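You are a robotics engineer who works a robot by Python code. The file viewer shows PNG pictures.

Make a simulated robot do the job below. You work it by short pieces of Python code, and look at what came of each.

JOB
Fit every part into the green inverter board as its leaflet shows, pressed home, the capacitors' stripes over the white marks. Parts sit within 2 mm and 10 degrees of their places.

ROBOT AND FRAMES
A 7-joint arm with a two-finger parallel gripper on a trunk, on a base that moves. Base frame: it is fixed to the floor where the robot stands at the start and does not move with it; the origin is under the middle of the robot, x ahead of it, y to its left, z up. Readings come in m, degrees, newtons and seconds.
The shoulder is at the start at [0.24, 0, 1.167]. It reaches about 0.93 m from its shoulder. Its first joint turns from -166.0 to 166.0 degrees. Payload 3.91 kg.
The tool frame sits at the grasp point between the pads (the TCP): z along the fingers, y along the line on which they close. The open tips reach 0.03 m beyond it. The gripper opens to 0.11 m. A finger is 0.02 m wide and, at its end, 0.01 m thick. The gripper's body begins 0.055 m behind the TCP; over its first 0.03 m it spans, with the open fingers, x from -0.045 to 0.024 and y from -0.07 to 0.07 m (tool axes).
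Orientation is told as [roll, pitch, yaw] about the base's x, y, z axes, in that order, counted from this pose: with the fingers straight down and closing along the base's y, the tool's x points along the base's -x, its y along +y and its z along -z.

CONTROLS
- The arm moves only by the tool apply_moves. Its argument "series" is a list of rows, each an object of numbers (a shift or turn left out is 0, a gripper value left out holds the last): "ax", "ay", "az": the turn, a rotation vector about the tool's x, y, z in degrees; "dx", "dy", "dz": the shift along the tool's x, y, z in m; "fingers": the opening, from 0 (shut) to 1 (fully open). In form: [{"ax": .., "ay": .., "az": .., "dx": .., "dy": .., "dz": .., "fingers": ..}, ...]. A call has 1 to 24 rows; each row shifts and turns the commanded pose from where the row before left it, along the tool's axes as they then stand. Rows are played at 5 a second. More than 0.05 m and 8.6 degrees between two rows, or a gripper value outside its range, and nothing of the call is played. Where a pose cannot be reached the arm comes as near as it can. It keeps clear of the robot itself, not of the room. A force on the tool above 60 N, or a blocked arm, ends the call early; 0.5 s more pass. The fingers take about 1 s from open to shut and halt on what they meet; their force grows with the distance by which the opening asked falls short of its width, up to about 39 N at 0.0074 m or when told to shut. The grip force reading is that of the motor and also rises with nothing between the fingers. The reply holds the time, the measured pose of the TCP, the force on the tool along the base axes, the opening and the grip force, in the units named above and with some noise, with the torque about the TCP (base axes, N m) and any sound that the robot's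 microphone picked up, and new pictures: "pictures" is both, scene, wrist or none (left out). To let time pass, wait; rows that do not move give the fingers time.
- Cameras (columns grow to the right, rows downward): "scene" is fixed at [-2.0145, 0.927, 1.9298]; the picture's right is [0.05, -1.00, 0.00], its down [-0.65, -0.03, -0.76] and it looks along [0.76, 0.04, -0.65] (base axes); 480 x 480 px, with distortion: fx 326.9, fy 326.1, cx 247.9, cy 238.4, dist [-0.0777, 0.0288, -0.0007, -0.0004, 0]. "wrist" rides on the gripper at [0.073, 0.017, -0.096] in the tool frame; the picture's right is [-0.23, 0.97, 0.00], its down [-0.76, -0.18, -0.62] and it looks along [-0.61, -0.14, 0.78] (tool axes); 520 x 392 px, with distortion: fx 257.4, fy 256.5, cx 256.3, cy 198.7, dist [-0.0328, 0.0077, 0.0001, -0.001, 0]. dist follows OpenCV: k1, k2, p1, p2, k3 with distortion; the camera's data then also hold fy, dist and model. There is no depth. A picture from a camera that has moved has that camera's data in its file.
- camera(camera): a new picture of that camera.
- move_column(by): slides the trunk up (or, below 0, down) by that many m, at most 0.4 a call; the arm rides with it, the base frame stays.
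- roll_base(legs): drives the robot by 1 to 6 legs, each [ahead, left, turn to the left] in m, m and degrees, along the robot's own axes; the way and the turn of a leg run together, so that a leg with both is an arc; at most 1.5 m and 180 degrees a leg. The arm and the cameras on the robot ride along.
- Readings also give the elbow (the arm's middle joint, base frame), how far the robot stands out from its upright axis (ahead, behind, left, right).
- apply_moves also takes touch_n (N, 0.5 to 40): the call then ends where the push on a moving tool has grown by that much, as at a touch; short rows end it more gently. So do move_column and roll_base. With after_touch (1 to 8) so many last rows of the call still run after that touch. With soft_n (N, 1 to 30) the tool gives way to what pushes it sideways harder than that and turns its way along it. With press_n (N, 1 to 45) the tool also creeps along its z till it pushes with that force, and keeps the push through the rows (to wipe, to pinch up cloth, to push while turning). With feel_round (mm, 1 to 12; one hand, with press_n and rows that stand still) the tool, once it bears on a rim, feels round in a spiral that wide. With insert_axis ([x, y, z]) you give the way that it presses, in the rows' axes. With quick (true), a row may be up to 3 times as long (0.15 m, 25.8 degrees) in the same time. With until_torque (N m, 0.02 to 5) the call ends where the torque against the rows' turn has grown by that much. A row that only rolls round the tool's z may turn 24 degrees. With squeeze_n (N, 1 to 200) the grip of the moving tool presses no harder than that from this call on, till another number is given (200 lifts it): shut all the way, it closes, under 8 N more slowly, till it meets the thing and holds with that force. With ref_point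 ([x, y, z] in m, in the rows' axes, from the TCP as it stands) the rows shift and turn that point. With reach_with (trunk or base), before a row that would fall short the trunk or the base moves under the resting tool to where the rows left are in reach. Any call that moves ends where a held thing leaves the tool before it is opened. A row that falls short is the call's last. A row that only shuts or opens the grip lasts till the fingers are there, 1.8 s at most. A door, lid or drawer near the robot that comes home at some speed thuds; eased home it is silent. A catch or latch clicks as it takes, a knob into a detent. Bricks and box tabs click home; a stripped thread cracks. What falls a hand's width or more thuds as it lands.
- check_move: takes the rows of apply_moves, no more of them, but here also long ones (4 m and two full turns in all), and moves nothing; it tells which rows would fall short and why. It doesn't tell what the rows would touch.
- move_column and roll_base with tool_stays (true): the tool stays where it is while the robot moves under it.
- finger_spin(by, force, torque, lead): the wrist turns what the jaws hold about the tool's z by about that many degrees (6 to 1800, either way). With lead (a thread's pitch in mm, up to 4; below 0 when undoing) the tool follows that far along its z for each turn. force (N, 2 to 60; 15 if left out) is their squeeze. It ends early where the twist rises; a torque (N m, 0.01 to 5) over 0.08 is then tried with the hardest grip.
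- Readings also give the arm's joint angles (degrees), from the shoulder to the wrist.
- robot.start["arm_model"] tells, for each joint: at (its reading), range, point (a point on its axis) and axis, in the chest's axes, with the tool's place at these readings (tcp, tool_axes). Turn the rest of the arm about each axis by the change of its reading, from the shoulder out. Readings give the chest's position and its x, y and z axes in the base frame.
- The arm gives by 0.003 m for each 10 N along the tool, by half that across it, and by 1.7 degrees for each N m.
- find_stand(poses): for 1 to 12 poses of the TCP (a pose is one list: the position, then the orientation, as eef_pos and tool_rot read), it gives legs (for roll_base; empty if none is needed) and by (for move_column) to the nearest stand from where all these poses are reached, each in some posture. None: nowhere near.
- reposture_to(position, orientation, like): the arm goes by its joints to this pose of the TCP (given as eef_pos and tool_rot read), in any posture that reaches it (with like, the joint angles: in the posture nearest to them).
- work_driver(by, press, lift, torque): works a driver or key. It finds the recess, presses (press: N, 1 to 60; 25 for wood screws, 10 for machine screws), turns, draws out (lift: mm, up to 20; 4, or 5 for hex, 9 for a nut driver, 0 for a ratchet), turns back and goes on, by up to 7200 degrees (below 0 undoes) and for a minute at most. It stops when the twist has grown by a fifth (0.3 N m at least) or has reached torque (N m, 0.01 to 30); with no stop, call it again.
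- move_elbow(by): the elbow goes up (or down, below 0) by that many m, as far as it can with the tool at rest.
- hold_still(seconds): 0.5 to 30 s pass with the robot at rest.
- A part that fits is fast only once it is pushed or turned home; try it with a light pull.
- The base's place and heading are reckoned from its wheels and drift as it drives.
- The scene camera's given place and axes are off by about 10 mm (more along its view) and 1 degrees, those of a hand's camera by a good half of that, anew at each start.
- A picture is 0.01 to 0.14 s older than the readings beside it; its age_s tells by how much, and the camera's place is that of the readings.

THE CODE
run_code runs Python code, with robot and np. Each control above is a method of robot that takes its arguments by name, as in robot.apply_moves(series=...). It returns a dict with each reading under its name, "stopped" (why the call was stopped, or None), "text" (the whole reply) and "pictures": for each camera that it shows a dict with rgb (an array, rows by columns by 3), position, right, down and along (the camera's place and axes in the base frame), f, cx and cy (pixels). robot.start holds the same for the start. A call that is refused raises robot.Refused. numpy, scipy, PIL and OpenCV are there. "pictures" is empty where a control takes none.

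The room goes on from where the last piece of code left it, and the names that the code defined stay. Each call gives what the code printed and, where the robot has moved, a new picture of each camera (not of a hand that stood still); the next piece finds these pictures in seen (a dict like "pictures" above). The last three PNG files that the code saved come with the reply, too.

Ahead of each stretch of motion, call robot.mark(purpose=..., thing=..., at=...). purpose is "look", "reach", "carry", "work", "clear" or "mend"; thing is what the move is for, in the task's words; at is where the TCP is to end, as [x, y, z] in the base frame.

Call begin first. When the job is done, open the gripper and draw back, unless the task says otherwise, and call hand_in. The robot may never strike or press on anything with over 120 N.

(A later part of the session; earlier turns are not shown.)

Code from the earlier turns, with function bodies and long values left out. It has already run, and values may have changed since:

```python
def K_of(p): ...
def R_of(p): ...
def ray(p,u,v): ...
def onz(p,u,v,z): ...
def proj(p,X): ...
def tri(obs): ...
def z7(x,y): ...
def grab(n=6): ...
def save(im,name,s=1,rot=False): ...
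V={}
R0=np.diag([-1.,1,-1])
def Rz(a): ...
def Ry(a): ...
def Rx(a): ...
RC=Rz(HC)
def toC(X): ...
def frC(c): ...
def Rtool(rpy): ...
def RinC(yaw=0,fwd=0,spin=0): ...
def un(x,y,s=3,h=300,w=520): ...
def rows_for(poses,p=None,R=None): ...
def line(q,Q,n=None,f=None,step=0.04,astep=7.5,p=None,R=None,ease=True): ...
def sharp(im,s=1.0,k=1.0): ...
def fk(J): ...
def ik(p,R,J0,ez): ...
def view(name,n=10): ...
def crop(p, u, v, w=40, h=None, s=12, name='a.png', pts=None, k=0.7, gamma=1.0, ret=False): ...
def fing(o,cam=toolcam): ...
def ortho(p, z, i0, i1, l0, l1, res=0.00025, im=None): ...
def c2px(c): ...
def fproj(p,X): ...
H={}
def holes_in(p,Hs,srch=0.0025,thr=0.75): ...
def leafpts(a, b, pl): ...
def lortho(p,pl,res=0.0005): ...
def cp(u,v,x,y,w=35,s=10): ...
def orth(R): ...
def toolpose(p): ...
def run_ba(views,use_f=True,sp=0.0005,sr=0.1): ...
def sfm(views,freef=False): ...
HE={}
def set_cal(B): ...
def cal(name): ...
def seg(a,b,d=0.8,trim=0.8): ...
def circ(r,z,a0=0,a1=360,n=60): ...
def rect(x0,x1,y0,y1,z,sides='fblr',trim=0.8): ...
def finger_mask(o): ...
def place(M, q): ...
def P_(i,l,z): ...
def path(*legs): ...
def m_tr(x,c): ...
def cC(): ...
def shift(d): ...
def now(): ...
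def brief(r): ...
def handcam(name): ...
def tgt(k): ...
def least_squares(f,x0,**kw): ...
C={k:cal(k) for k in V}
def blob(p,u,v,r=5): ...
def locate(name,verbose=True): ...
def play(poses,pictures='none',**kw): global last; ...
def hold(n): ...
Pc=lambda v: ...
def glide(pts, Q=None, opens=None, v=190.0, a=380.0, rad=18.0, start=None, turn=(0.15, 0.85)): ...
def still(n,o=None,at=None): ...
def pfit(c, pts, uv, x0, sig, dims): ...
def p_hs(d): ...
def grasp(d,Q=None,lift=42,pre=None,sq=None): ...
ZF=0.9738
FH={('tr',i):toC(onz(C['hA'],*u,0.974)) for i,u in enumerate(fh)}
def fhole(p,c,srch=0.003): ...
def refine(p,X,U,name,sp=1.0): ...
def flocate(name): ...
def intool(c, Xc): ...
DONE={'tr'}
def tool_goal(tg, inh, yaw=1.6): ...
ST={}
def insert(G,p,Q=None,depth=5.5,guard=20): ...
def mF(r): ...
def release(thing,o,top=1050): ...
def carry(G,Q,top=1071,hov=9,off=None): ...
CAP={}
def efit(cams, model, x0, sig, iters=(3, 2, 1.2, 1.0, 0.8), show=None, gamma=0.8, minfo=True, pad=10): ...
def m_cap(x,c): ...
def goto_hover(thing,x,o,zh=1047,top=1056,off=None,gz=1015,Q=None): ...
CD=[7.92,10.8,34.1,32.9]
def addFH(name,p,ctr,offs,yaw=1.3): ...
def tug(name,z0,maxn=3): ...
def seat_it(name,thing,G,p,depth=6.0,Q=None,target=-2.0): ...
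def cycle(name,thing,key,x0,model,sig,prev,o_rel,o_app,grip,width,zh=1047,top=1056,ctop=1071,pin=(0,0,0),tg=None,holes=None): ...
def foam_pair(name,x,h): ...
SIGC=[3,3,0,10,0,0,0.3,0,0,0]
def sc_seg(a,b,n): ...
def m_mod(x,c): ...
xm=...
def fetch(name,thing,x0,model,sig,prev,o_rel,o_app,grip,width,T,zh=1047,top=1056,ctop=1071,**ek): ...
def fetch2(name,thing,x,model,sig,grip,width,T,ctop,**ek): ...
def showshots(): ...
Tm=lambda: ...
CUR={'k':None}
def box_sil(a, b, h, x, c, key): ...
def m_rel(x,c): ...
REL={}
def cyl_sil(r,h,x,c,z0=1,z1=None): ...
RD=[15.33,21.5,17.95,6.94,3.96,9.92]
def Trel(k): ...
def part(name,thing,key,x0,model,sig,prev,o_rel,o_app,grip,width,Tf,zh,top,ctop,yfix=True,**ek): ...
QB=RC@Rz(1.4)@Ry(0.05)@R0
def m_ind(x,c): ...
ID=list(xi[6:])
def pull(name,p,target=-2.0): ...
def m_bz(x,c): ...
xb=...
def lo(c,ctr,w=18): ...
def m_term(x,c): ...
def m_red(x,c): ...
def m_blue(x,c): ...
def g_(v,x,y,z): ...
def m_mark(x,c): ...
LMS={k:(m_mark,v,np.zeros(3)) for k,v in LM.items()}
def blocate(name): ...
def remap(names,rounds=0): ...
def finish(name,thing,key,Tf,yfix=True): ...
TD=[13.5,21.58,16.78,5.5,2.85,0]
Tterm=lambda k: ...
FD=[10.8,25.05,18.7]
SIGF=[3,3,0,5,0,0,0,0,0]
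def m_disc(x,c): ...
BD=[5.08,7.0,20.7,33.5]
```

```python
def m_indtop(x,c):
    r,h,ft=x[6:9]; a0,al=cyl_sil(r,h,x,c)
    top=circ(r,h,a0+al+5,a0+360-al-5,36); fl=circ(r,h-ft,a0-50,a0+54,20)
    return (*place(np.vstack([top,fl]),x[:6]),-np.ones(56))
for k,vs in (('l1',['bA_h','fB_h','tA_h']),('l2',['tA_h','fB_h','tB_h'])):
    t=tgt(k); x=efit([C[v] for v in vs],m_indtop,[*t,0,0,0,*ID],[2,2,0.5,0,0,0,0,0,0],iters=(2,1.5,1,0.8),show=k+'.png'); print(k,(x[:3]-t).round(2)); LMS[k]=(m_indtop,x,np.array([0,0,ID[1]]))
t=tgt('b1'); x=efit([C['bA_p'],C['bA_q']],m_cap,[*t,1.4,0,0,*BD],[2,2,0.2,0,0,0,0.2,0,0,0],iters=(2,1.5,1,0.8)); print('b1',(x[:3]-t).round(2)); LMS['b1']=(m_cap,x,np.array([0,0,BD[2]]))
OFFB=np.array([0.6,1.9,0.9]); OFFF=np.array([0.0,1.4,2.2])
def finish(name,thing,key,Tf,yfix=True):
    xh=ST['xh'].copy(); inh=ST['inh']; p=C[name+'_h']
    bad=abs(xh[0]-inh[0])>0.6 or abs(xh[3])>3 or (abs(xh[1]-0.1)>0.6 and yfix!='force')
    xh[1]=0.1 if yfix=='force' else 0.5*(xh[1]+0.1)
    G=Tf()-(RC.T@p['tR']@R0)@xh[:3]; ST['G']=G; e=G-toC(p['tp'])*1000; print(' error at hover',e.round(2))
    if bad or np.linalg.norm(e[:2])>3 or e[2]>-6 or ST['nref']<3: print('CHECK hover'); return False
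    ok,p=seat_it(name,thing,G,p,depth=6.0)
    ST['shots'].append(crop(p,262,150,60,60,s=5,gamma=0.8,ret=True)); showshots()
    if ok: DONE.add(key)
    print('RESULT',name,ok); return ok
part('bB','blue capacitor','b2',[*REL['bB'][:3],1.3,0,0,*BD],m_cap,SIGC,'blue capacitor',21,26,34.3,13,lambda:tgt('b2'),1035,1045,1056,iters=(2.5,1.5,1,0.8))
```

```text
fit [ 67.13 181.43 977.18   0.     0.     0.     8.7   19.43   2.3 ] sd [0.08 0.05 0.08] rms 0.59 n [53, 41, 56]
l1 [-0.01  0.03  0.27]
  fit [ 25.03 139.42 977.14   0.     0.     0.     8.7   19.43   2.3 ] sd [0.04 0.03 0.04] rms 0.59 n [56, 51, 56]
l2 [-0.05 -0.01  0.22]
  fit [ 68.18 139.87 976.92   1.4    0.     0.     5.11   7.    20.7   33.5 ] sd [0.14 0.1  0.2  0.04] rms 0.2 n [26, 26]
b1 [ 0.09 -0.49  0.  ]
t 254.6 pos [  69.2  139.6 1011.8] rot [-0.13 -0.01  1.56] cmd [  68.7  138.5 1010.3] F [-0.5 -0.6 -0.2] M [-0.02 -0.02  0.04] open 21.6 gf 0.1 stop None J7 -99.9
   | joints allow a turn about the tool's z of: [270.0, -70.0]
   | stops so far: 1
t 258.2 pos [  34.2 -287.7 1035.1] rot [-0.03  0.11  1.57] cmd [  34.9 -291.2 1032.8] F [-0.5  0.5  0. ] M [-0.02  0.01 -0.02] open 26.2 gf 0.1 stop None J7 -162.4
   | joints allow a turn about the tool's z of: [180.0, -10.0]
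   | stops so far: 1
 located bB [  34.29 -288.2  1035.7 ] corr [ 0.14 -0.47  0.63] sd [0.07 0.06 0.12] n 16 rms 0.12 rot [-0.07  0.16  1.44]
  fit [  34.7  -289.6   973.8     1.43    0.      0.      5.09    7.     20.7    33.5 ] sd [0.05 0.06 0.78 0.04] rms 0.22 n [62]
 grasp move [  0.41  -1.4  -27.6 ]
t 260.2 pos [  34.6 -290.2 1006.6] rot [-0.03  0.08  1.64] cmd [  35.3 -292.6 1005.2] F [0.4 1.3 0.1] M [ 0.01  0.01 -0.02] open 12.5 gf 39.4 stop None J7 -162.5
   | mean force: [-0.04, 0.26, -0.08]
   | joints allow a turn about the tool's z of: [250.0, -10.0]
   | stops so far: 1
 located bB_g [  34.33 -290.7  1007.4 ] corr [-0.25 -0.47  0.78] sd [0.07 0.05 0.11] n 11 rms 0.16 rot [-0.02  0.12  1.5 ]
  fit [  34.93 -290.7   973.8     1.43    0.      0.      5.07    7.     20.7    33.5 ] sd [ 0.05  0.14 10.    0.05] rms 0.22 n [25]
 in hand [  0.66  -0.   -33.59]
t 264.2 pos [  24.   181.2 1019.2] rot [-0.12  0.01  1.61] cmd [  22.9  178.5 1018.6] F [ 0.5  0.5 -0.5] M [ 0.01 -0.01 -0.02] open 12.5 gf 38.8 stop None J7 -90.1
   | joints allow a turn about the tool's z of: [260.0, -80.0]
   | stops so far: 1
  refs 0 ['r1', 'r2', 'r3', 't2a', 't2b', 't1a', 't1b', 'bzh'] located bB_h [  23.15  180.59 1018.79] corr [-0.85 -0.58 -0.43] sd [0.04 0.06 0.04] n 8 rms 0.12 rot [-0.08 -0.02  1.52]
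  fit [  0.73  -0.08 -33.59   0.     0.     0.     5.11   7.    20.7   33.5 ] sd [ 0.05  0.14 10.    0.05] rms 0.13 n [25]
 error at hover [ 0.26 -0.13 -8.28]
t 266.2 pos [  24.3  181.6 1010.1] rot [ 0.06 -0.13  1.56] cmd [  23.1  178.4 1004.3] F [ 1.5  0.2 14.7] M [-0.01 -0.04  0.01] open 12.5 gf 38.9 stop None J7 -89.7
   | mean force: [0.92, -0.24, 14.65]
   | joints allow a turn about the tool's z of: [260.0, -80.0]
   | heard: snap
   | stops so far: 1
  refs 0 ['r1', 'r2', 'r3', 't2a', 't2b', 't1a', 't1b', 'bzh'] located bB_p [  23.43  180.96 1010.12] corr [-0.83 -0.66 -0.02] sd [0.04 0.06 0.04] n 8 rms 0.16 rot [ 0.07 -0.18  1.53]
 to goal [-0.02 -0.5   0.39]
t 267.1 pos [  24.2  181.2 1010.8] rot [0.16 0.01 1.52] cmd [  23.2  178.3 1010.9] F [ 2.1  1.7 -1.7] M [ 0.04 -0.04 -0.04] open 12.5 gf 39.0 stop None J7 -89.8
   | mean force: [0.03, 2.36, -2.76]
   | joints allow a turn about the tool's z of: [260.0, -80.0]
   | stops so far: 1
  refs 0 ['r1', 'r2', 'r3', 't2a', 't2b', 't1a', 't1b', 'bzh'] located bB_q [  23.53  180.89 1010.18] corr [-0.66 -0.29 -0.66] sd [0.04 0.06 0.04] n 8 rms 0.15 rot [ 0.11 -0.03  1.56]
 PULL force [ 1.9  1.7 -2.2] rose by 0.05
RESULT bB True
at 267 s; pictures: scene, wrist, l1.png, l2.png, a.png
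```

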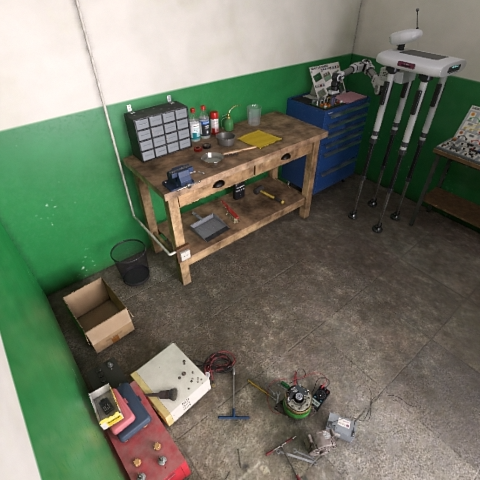

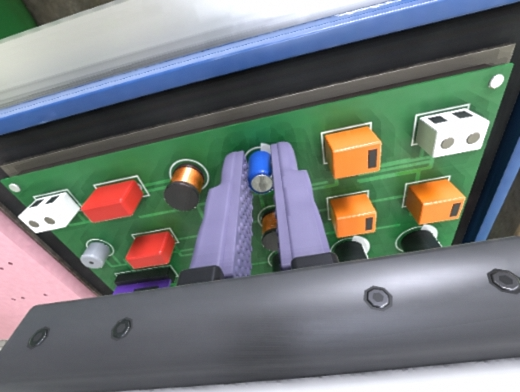

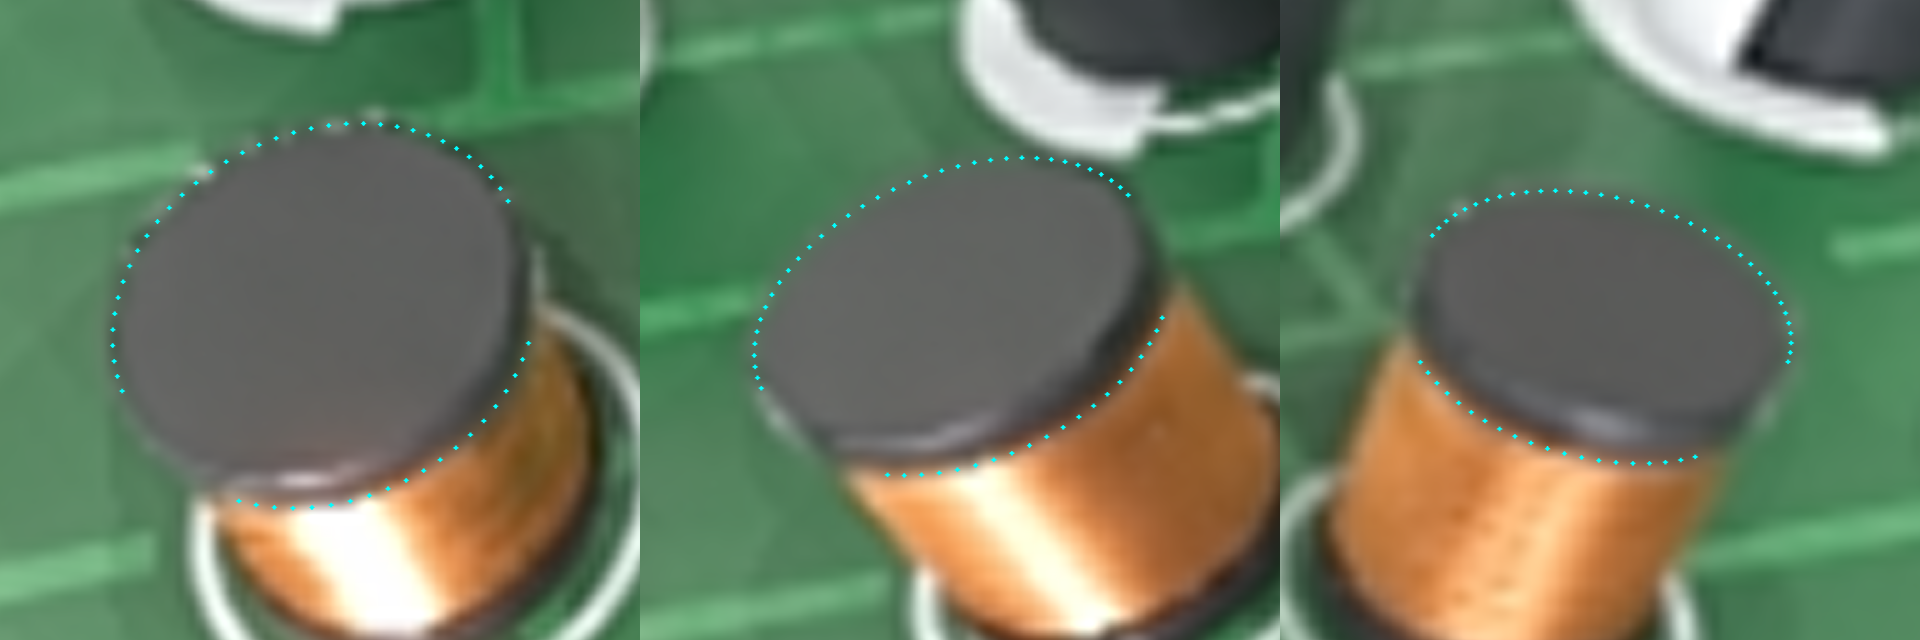

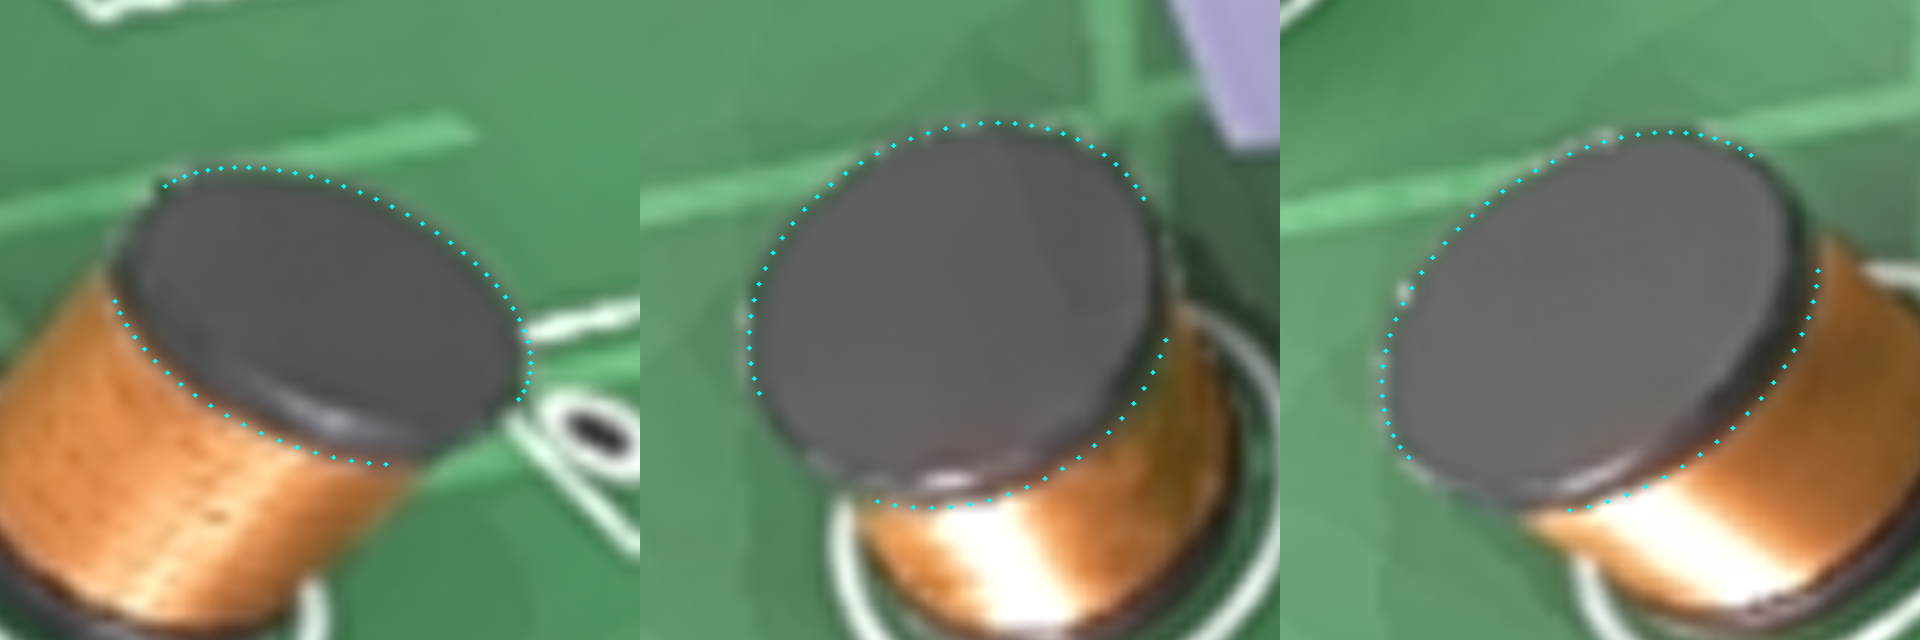

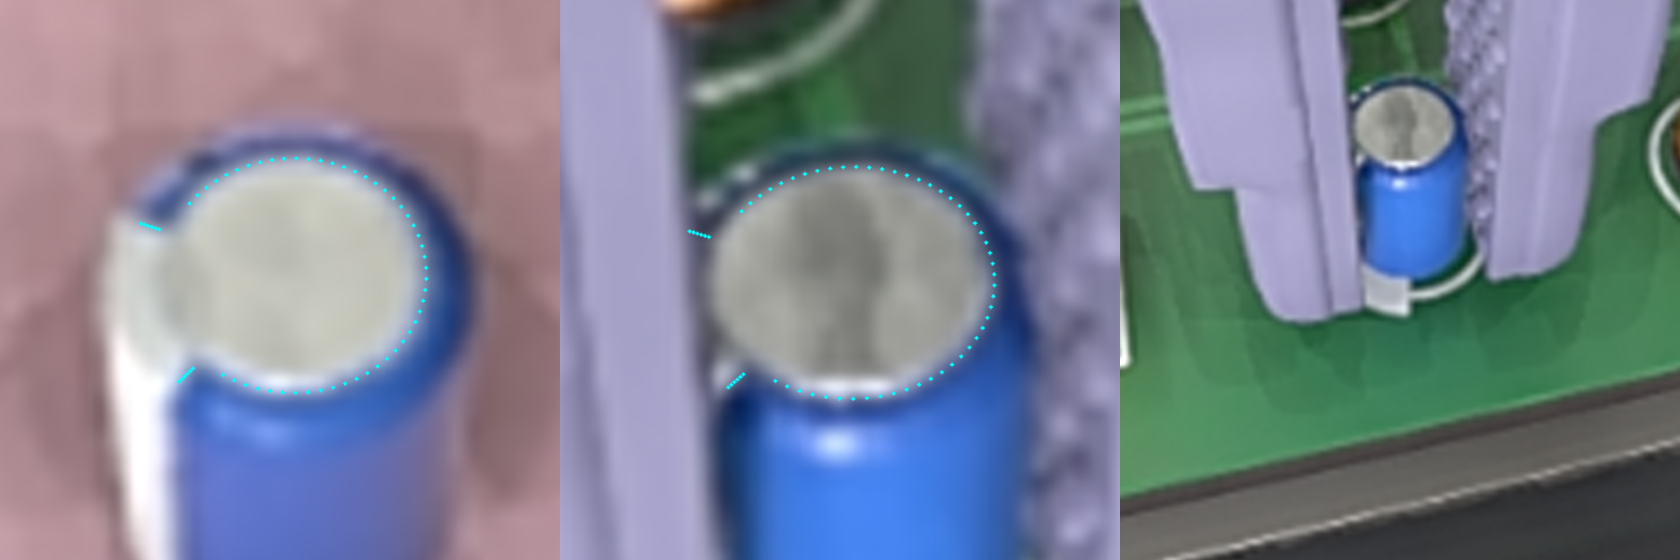

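```python
release('blue capacitor',21,top=1170)
c=cC(); h=np.array([70.,185,1170])
robot.mark(purpose="clear",thing="finished inverter board",at=Pc(h).tolist())
g=glide([[c[0],c[1],1065],h],QB,opens=[(48,110.1)],rad=12)
r=play(g+still(3,at=g[-1])); brief(r)
CUR['k']=None; view('end',16); p=blocate('end')
save(sharp(V['end']['rgb'][:220,90:450],1.0,0.5),'a.png',4.4,True)
```

```text
t 268.0 pos [  23.   178.6 1009.8] rot [ 0.06 -0.09  1.43] cmd [  23.2  178.3 1009.7] F [-0.2 -0.2  0.3] M [-0.01 -0.01  0.  ] open 21.3 gf 0.0 stop None J7 -89.8
   | joints allow a turn about the tool's z of: [260.0, -80.0]
   | stops so far: 1
t 270.1 pos [  70.3  187.2 1170.6] rot [ 0.1  -0.06  1.63] cmd [  70.  185. 1170.] F [-0.4  0.2 -0.3] M [ 0.   -0.01 -0.02] open 110.2 gf 0.1 stop None J7 -99.2
   | mean force: [-0.33, 0.04, 0.11]
   | joints allow a turn about the tool's z of: [270.0, -80.0]
   | stops so far: 1
  refs 0 ['r1', 'r2', 'r3', 'c2', 'c3', 'c4', 'c1', 't2a', 't2b', 'bzh', 'l1', 'l2', 'b1'] located end [  68.9   187.77 1170.47] corr [-1.44  0.59 -0.09] sd [0.13 0.12 0.11] n 13 rms 0.1 rot [ 0.11 -0.07  1.58]
at 270 s; pictures: scene, wrist, a.png
```

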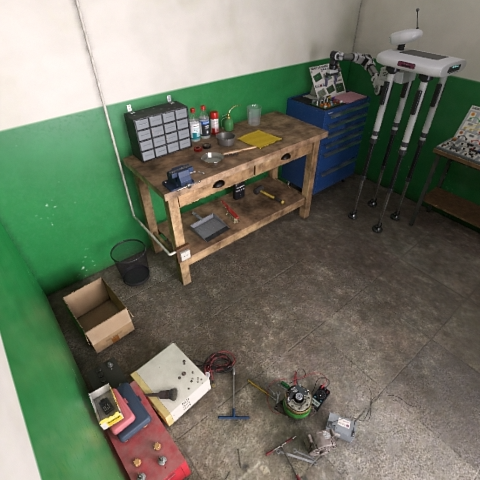

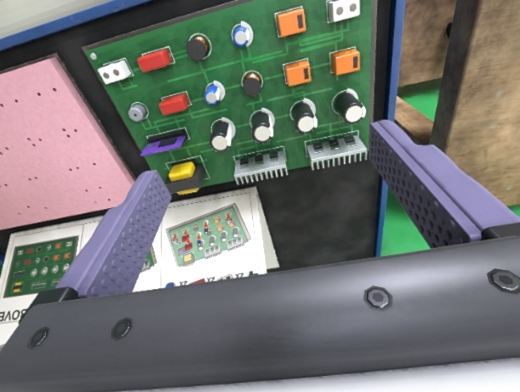

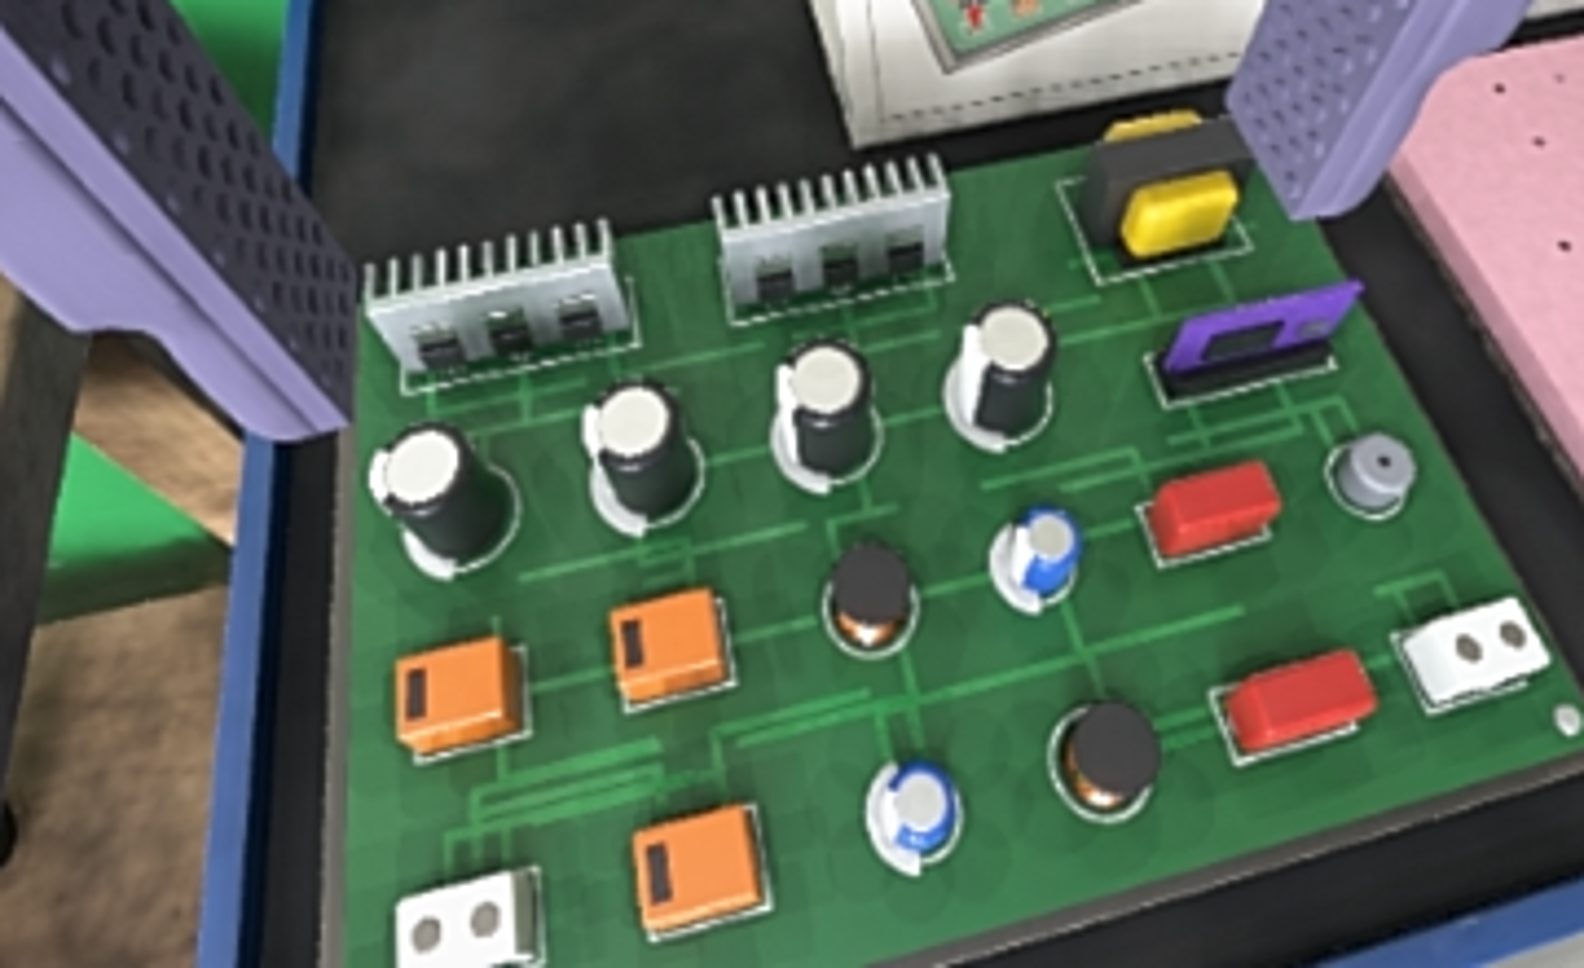

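```python
pe=C['end']; it=(2,1.5,1,0.8)
def m_hs(x,c):
    a,b,h=14.24,60.2,33.4
    return place(np.vstack([sc_seg((-a/2,-b/2,0),(-a/2,-b/2+6,0),5),sc_seg((-a/2,b/2-6,0),(-a/2,b/2,0),5),sc_seg((-a/2,b/2,3),(-a/2,b/2,h),14),sc_seg((-a/2,-b/2,3),(-a/2,-b/2,h),14),sc_seg((-a/2,-b/2,h),(-a/2,b/2,h),30)]),x[:6])
Ths=lambda k:(H[(k,0)]+H[(k,2)])*500-Rz(1.4)@[0.8,0,0]
L=[('hs1',m_hs,Ths('hs1'),[]),('hs2',m_hs,Ths('hs2'),[]),('tr',m_tr,tgt('tr'),[13,43.6,33.3,31.4]),('mod',m_mod,Tm(),list(xm[6:]))]+[(k,m_cap,tgt(k),CD) for k in('c1','c2','c3','c4')]+[(k,m_rel,Trel(k),RD) for k in('r1','r2','r3')]+[(k,m_indtop,tgt(k),ID) for k in('l1','l2')]+[('bz',m_bz,tgt('bz'),list(xb[6:]))]+[(k,m_term,Tterm(k),TD) for k in('t1','t2')]+[(k,m_red,tgt(k),FD) for k in('f1','f2')]+[(k,m_cap,tgt(k),BD) for k in('b1','b2')]
pe['side']=1
for k,m,t,d in L:
    x=efit([pe],m,[*t,1.4,0,0,*d],[2,2,0,0 if k in('l1','l2','bz') else 10,0,0]+[0]*len(d),iters=it,minfo=False); print(k,'off mm',(x[:2]-t[:2]).round(1),'turn',round(x[3]-1.4,1))
# transformer: compare top height on the board (several views) with its height on the foam
def m_trtop(x,c): return place(np.vstack([sc_seg((6.5,-21.8,0),(6.5,21.8,0),30),sc_seg((-6.5,21.8,0),(6.5,21.8,0),8),sc_seg((-6.5,-21.8,0),(6.5,-21.8,0),8)]),x[:6])
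t=tgt('tr')
crop(C['hB_p'],*fproj(C['hB_p'],Pc(t+[0,0,14]))[0],60,45,s=10,name='a.png',gamma=0.6,pts=[fproj(C['hB_p'],place(np.c_[np.array([[-15.7,15.7,0],[-15.7,-15.7,0]]),np.zeros((2,3))],np.r_[t,1.4,0,0])[0]),fproj(C['hB_p'],place(np.c_[np.array([[-15.7,15.7,0],[-6.5,15.7,0],[-6.5,21.8,0],[6.5,21.8,0]]),np.zeros((4,3))],np.r_[t,1.4,0,0])[0])])
```

```text
hs1 off mm [-0.6  0. ] turn -0.4
hs2 off mm [-0.4  0.4] turn -0.0
tr off mm [0.2 0.9] turn 0.3
mod off mm [-0.2  0.4] turn -0.6
c1 off mm [0.  0.5] turn 0.1
c2 off mm [-0.  -0.6] turn 0.2
c3 off mm [-0.2  0.6] turn -0.0
c4 off mm [-0.1  0.8] turn -0.0
r1 off mm [0.2 0.1] turn -0.5
r2 off mm [0.1 0.4] turn 0.3
r3 off mm [0.1 0.5] turn 0.4
l1 off mm [ 0.3 -0.2] turn 0.0
l2 off mm [ 0.2 -0.2] turn 0.0
bz off mm [ 0.1 -0.5] turn 0.0
t1 off mm [0.2 0.3] turn 0.5
t2 off mm [ 0.1 -0.2] turn -0.0
f1 off mm [ 0.4 -0. ] turn -0.7
f2 off mm [ 0.3 -1. ] turn -2.8
b1 off mm [-0.  -0.5] turn -1.1
b2 off mm [-0.1  0.7] turn 0.6
at 270 s; pictures: a.png
```

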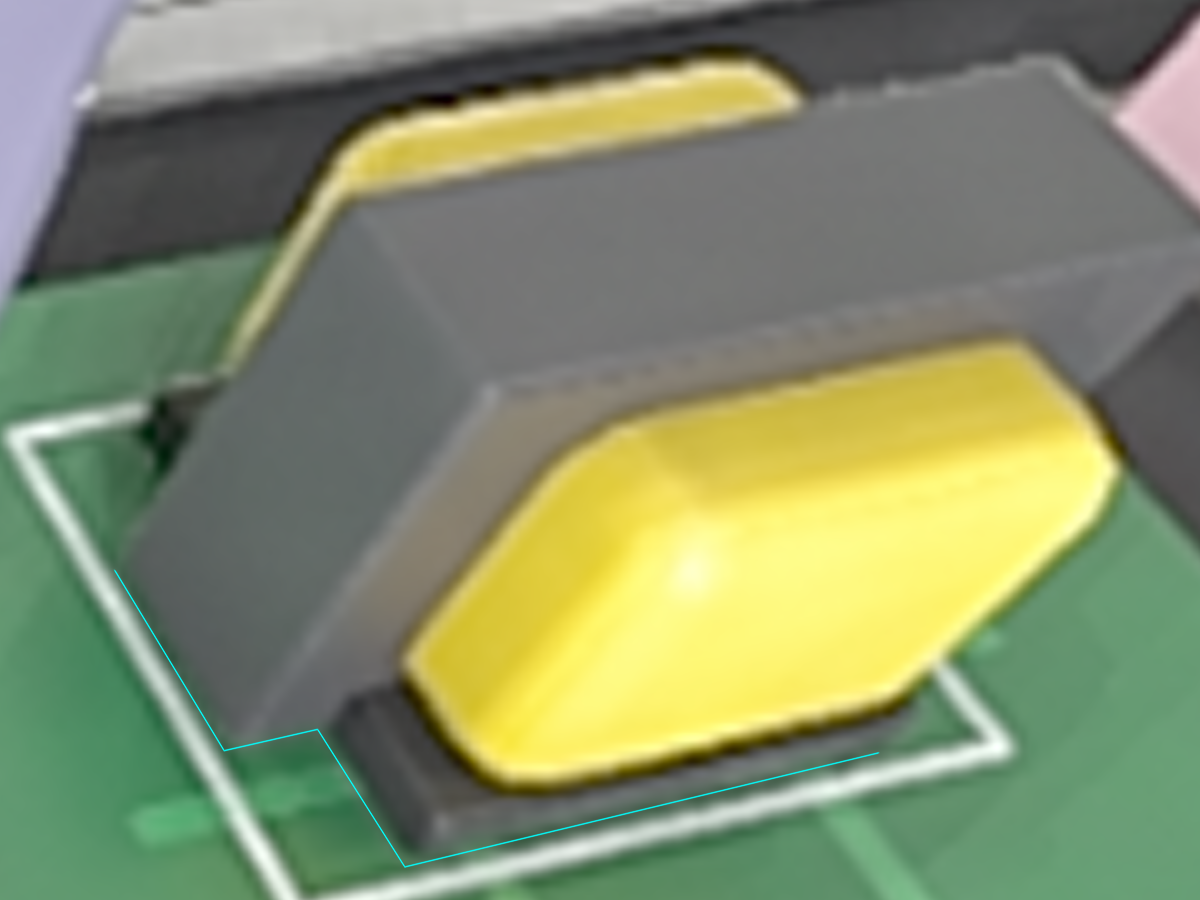

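```python
def reloc(name,items):
    p=cal(name); X=[];U=[]
    for mod,x,o in items:
        sg=np.zeros(len(x)); sg[:2]=3
        y=efit([p],mod,x,sg,iters=(4,3,2,1.5,1,0.8),minfo=False); X.append((np.array(x[:3])+o)*1e-3); U.append(fproj(p,frC((y[:3]+o)*1e-3))[0])
    return refine(p,frC(np.array(X)),np.array(U),name,sp=2.0)
capx=lambda k:(m_cap,np.r_[CAP[k][0][:6],CD],np.array([0,0,CD[2]]))
mk=lambda k:(m_mark,np.r_[REL[k][:3]+Rz(1.4)@[0,6.94,17.95],1.4,0,0],np.zeros(3))
def m_modtop(x,c): return place(np.vstack([sc_seg((1,-22.8,0),(1,22.8,0),30),sc_seg((-1,22.8,0),(1,22.8,0),4),sc_seg((-1,-22.8,0),(1,-22.8,0),4)]),x[:6])
mo=(m_modtop,np.r_[121.75,-57.55,ZF*1000+33.8,1.4,0,0],np.zeros(3))
F1=reloc('t1',[capx('k1'),capx('k2'),capx('k3'),mk('rA'),mk('rB'),mk('rC')]); F2=reloc('t2',[capx('k1'),capx('k2'),capx('k3'),mk('rC'),mo]); F3=reloc('tr_g0',[capx('k1'),mo]); F0=reloc('a',[capx('k1'),capx('k3'),capx('k4'),mk('rA'),mk('rB'),mk('rC')])
def m_tr2(x,c):
    a,b,h=x[6:9]; v=toC(c['position'])*1000-x[:3]; A,B=a/2,b/2
    L=[sc_seg((A,-B,h),(A,B,h),30)]
    for s in(1,-1):
        if s*v[1]<B: L+=[sc_seg((-A,s*B,h),(A,s*B,h),8),sc_seg((-A,s*B,14),(-A,s*B,h),10)]
        else: L+=[sc_seg((A,s*B,6),(A,s*B,h),12)]
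    return place(np.vstack(L),x[:6])
ctr=np.mean([FH[('tr',i)] for i in range(4)],0)*1000; print(ctr)
xf=efit([F1,F2,F3],m_tr2,[*ctr,1.3,0,0,13,43.6,34],[0.15,0.15,0,1,0,0,1,1,3],iters=it,show='a.png')
vb=[C['hB_p'],C['hB_h'],C['end']]
xb_=efit(vb,m_tr2,[*tgt('tr'),1.4,0,0,*xf[6:]],[1,1,3,1,0,0,0,0,0],iters=it,show='b.png'); print('on board, offset',(xb_[:3]-tgt('tr')).round(2))
```

```text
located t1 [ 114.83  -18.5  1161.49] corr [-1.11  0.02  0.64] sd [0.14 0.13 0.23] n 6 rms 0.05 rot [-0.03 -0.21  0.1 ]
 located t2 [ 155.74  -58.57 1089.61] corr [-1.08  0.05  0.38] sd [0.08 0.08 0.15] n 5 rms 0.05 rot [-0.03 -0.07  0.11]
 located tr_g0 [ 168.35  -62.26 1015.91] corr [-0.83 -0.65  1.77] sd [0.04 0.05 0.11] n 2 rms 0.06 rot [ 0.01 -0.03  1.57]
 located a [  32.73    7.03 1209.08] corr [-0.95 -0.02  0.8 ] sd [0.21 0.18 0.34] n 6 rms 0.09 rot [-0.01 -0.06  0.24]
[167.8614 -64.4616 973.8   ]
  fit [167.61 -64.32 973.8    1.94   0.     0.    12.87  43.45  34.51] sd [0.11 0.04 0.22 0.21 0.1  0.21] rms 0.69 n [60, 66, 49]
  fit [154.11  79.44 978.72   1.9    0.     0.    12.87  43.45  34.51] sd [0.2  0.31 0.28 0.16] rms 0.79 n [60, 60, 41]
on board, offset [-1.59  2.21  1.8 ]
at 270 s; pictures: a.png, b.png
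```

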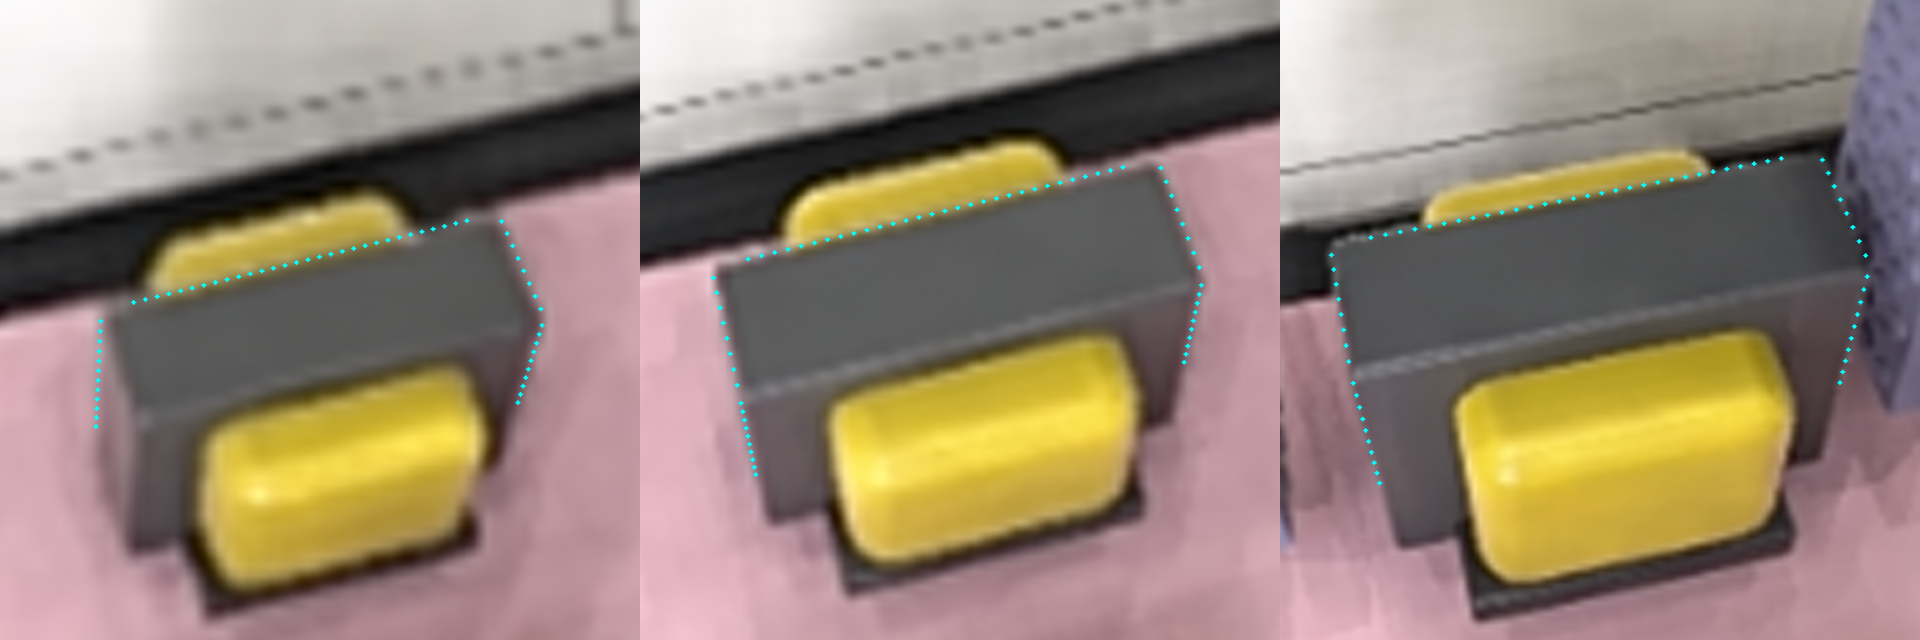

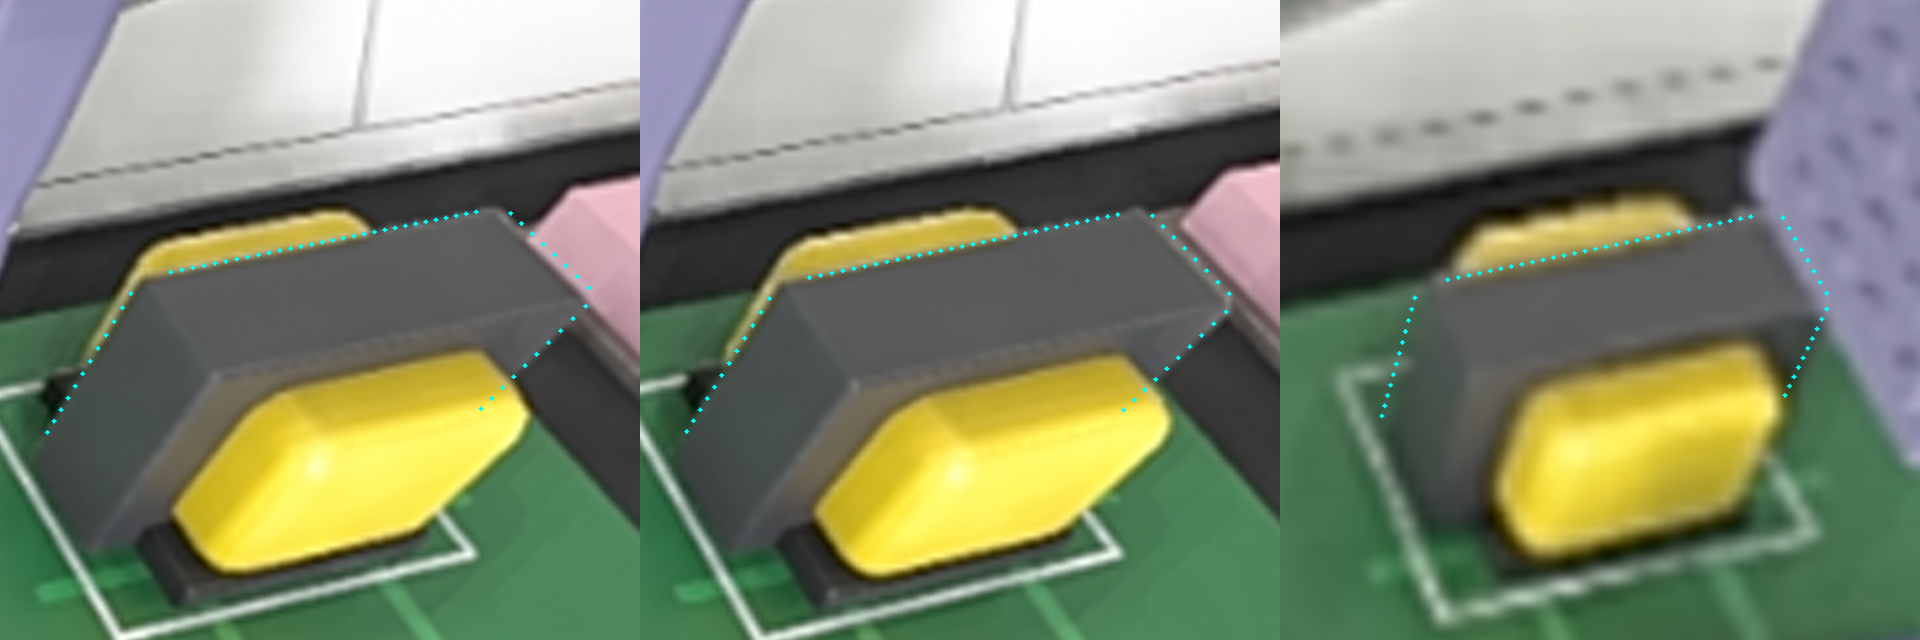

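```python
print('hand above foam at pick-up',round(toC(F3['tp'])[2]*1000-ZF*1000,2),' hand above board when seated',round(toC(C['tr_q2']['tp'])[2]*1000-HE['zb']*1000,2))
def m_tr3(x,c):
    a,b,h=x[6:9]; A,B=a/2,b/2
    L=[sc_seg((A,-B*0.6,h),(A,B*0.6,h),30)]
    if c.get('sd'): L+=[sc_seg((A,B,14),(A,B,h),14)]
    return place(np.vstack(L),x[:6])
c1=dict(C['hB_p'],sd=1); c2=dict(C['tr_q2']); c3=dict(C['end'])
x=efit([c1,c2,c3],m_tr3,[*tgt('tr'),1.4,0,0,*xf[6:]],[2,2,3,1,0,0,0,0,0],iters=(1.5,1,0.8),show='a.png'); print('offset',(x[:3]-tgt('tr')).round(2))
```

```text
hand above foam at pick-up 42.11  hand above board when seated 42.17
  fit [155.89  77.2  976.12   1.72   0.     0.    12.87  43.45  34.51] sd [0.48 0.57 0.61 0.3 ] rms 0.49 n [44, 30, 30]
offset [ 0.2  -0.03 -0.8 ]
at 270 s; pictures: a.png
```

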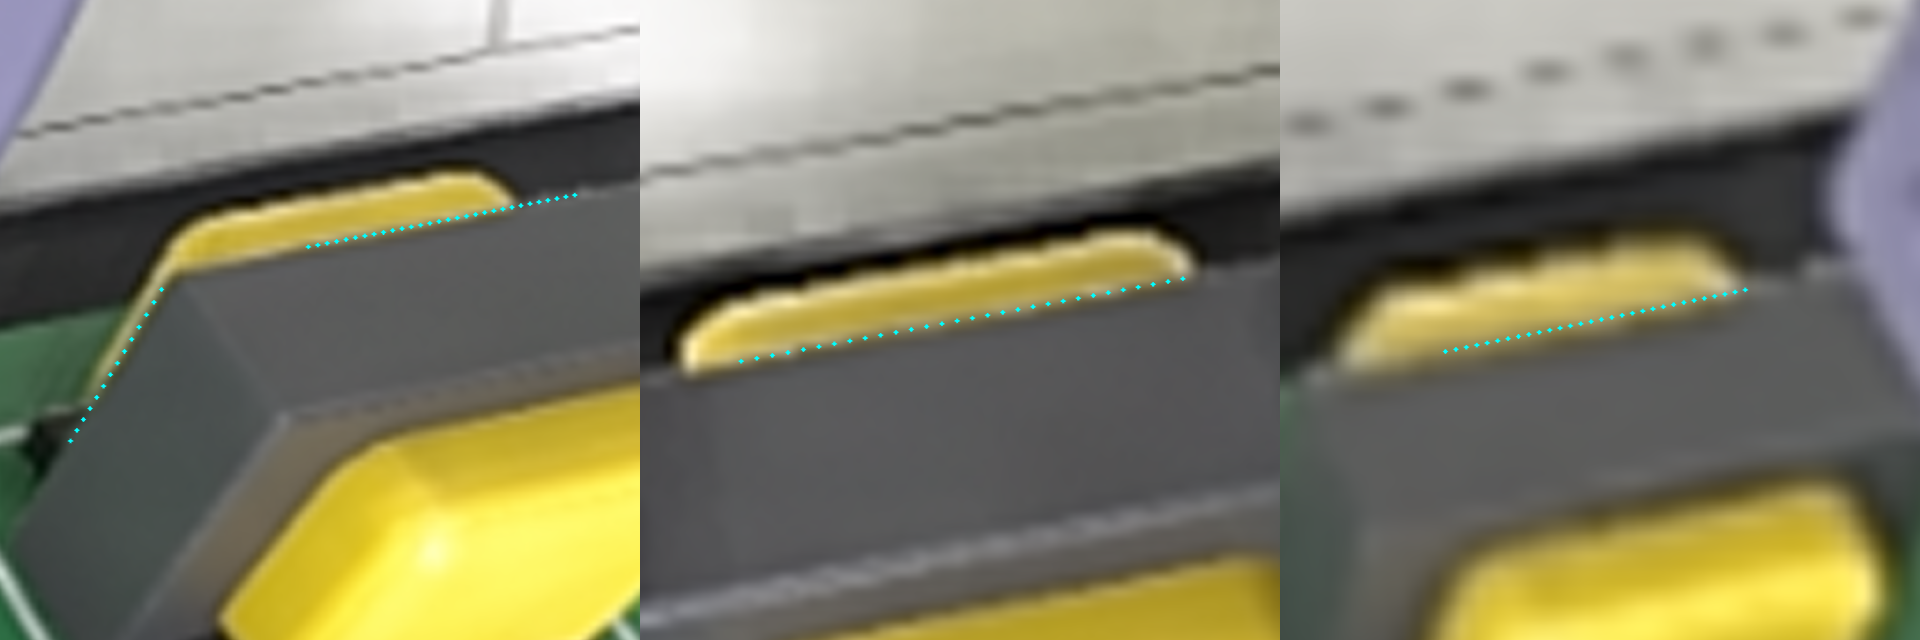

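Request:
hand_in()

```text
Handed in.
```

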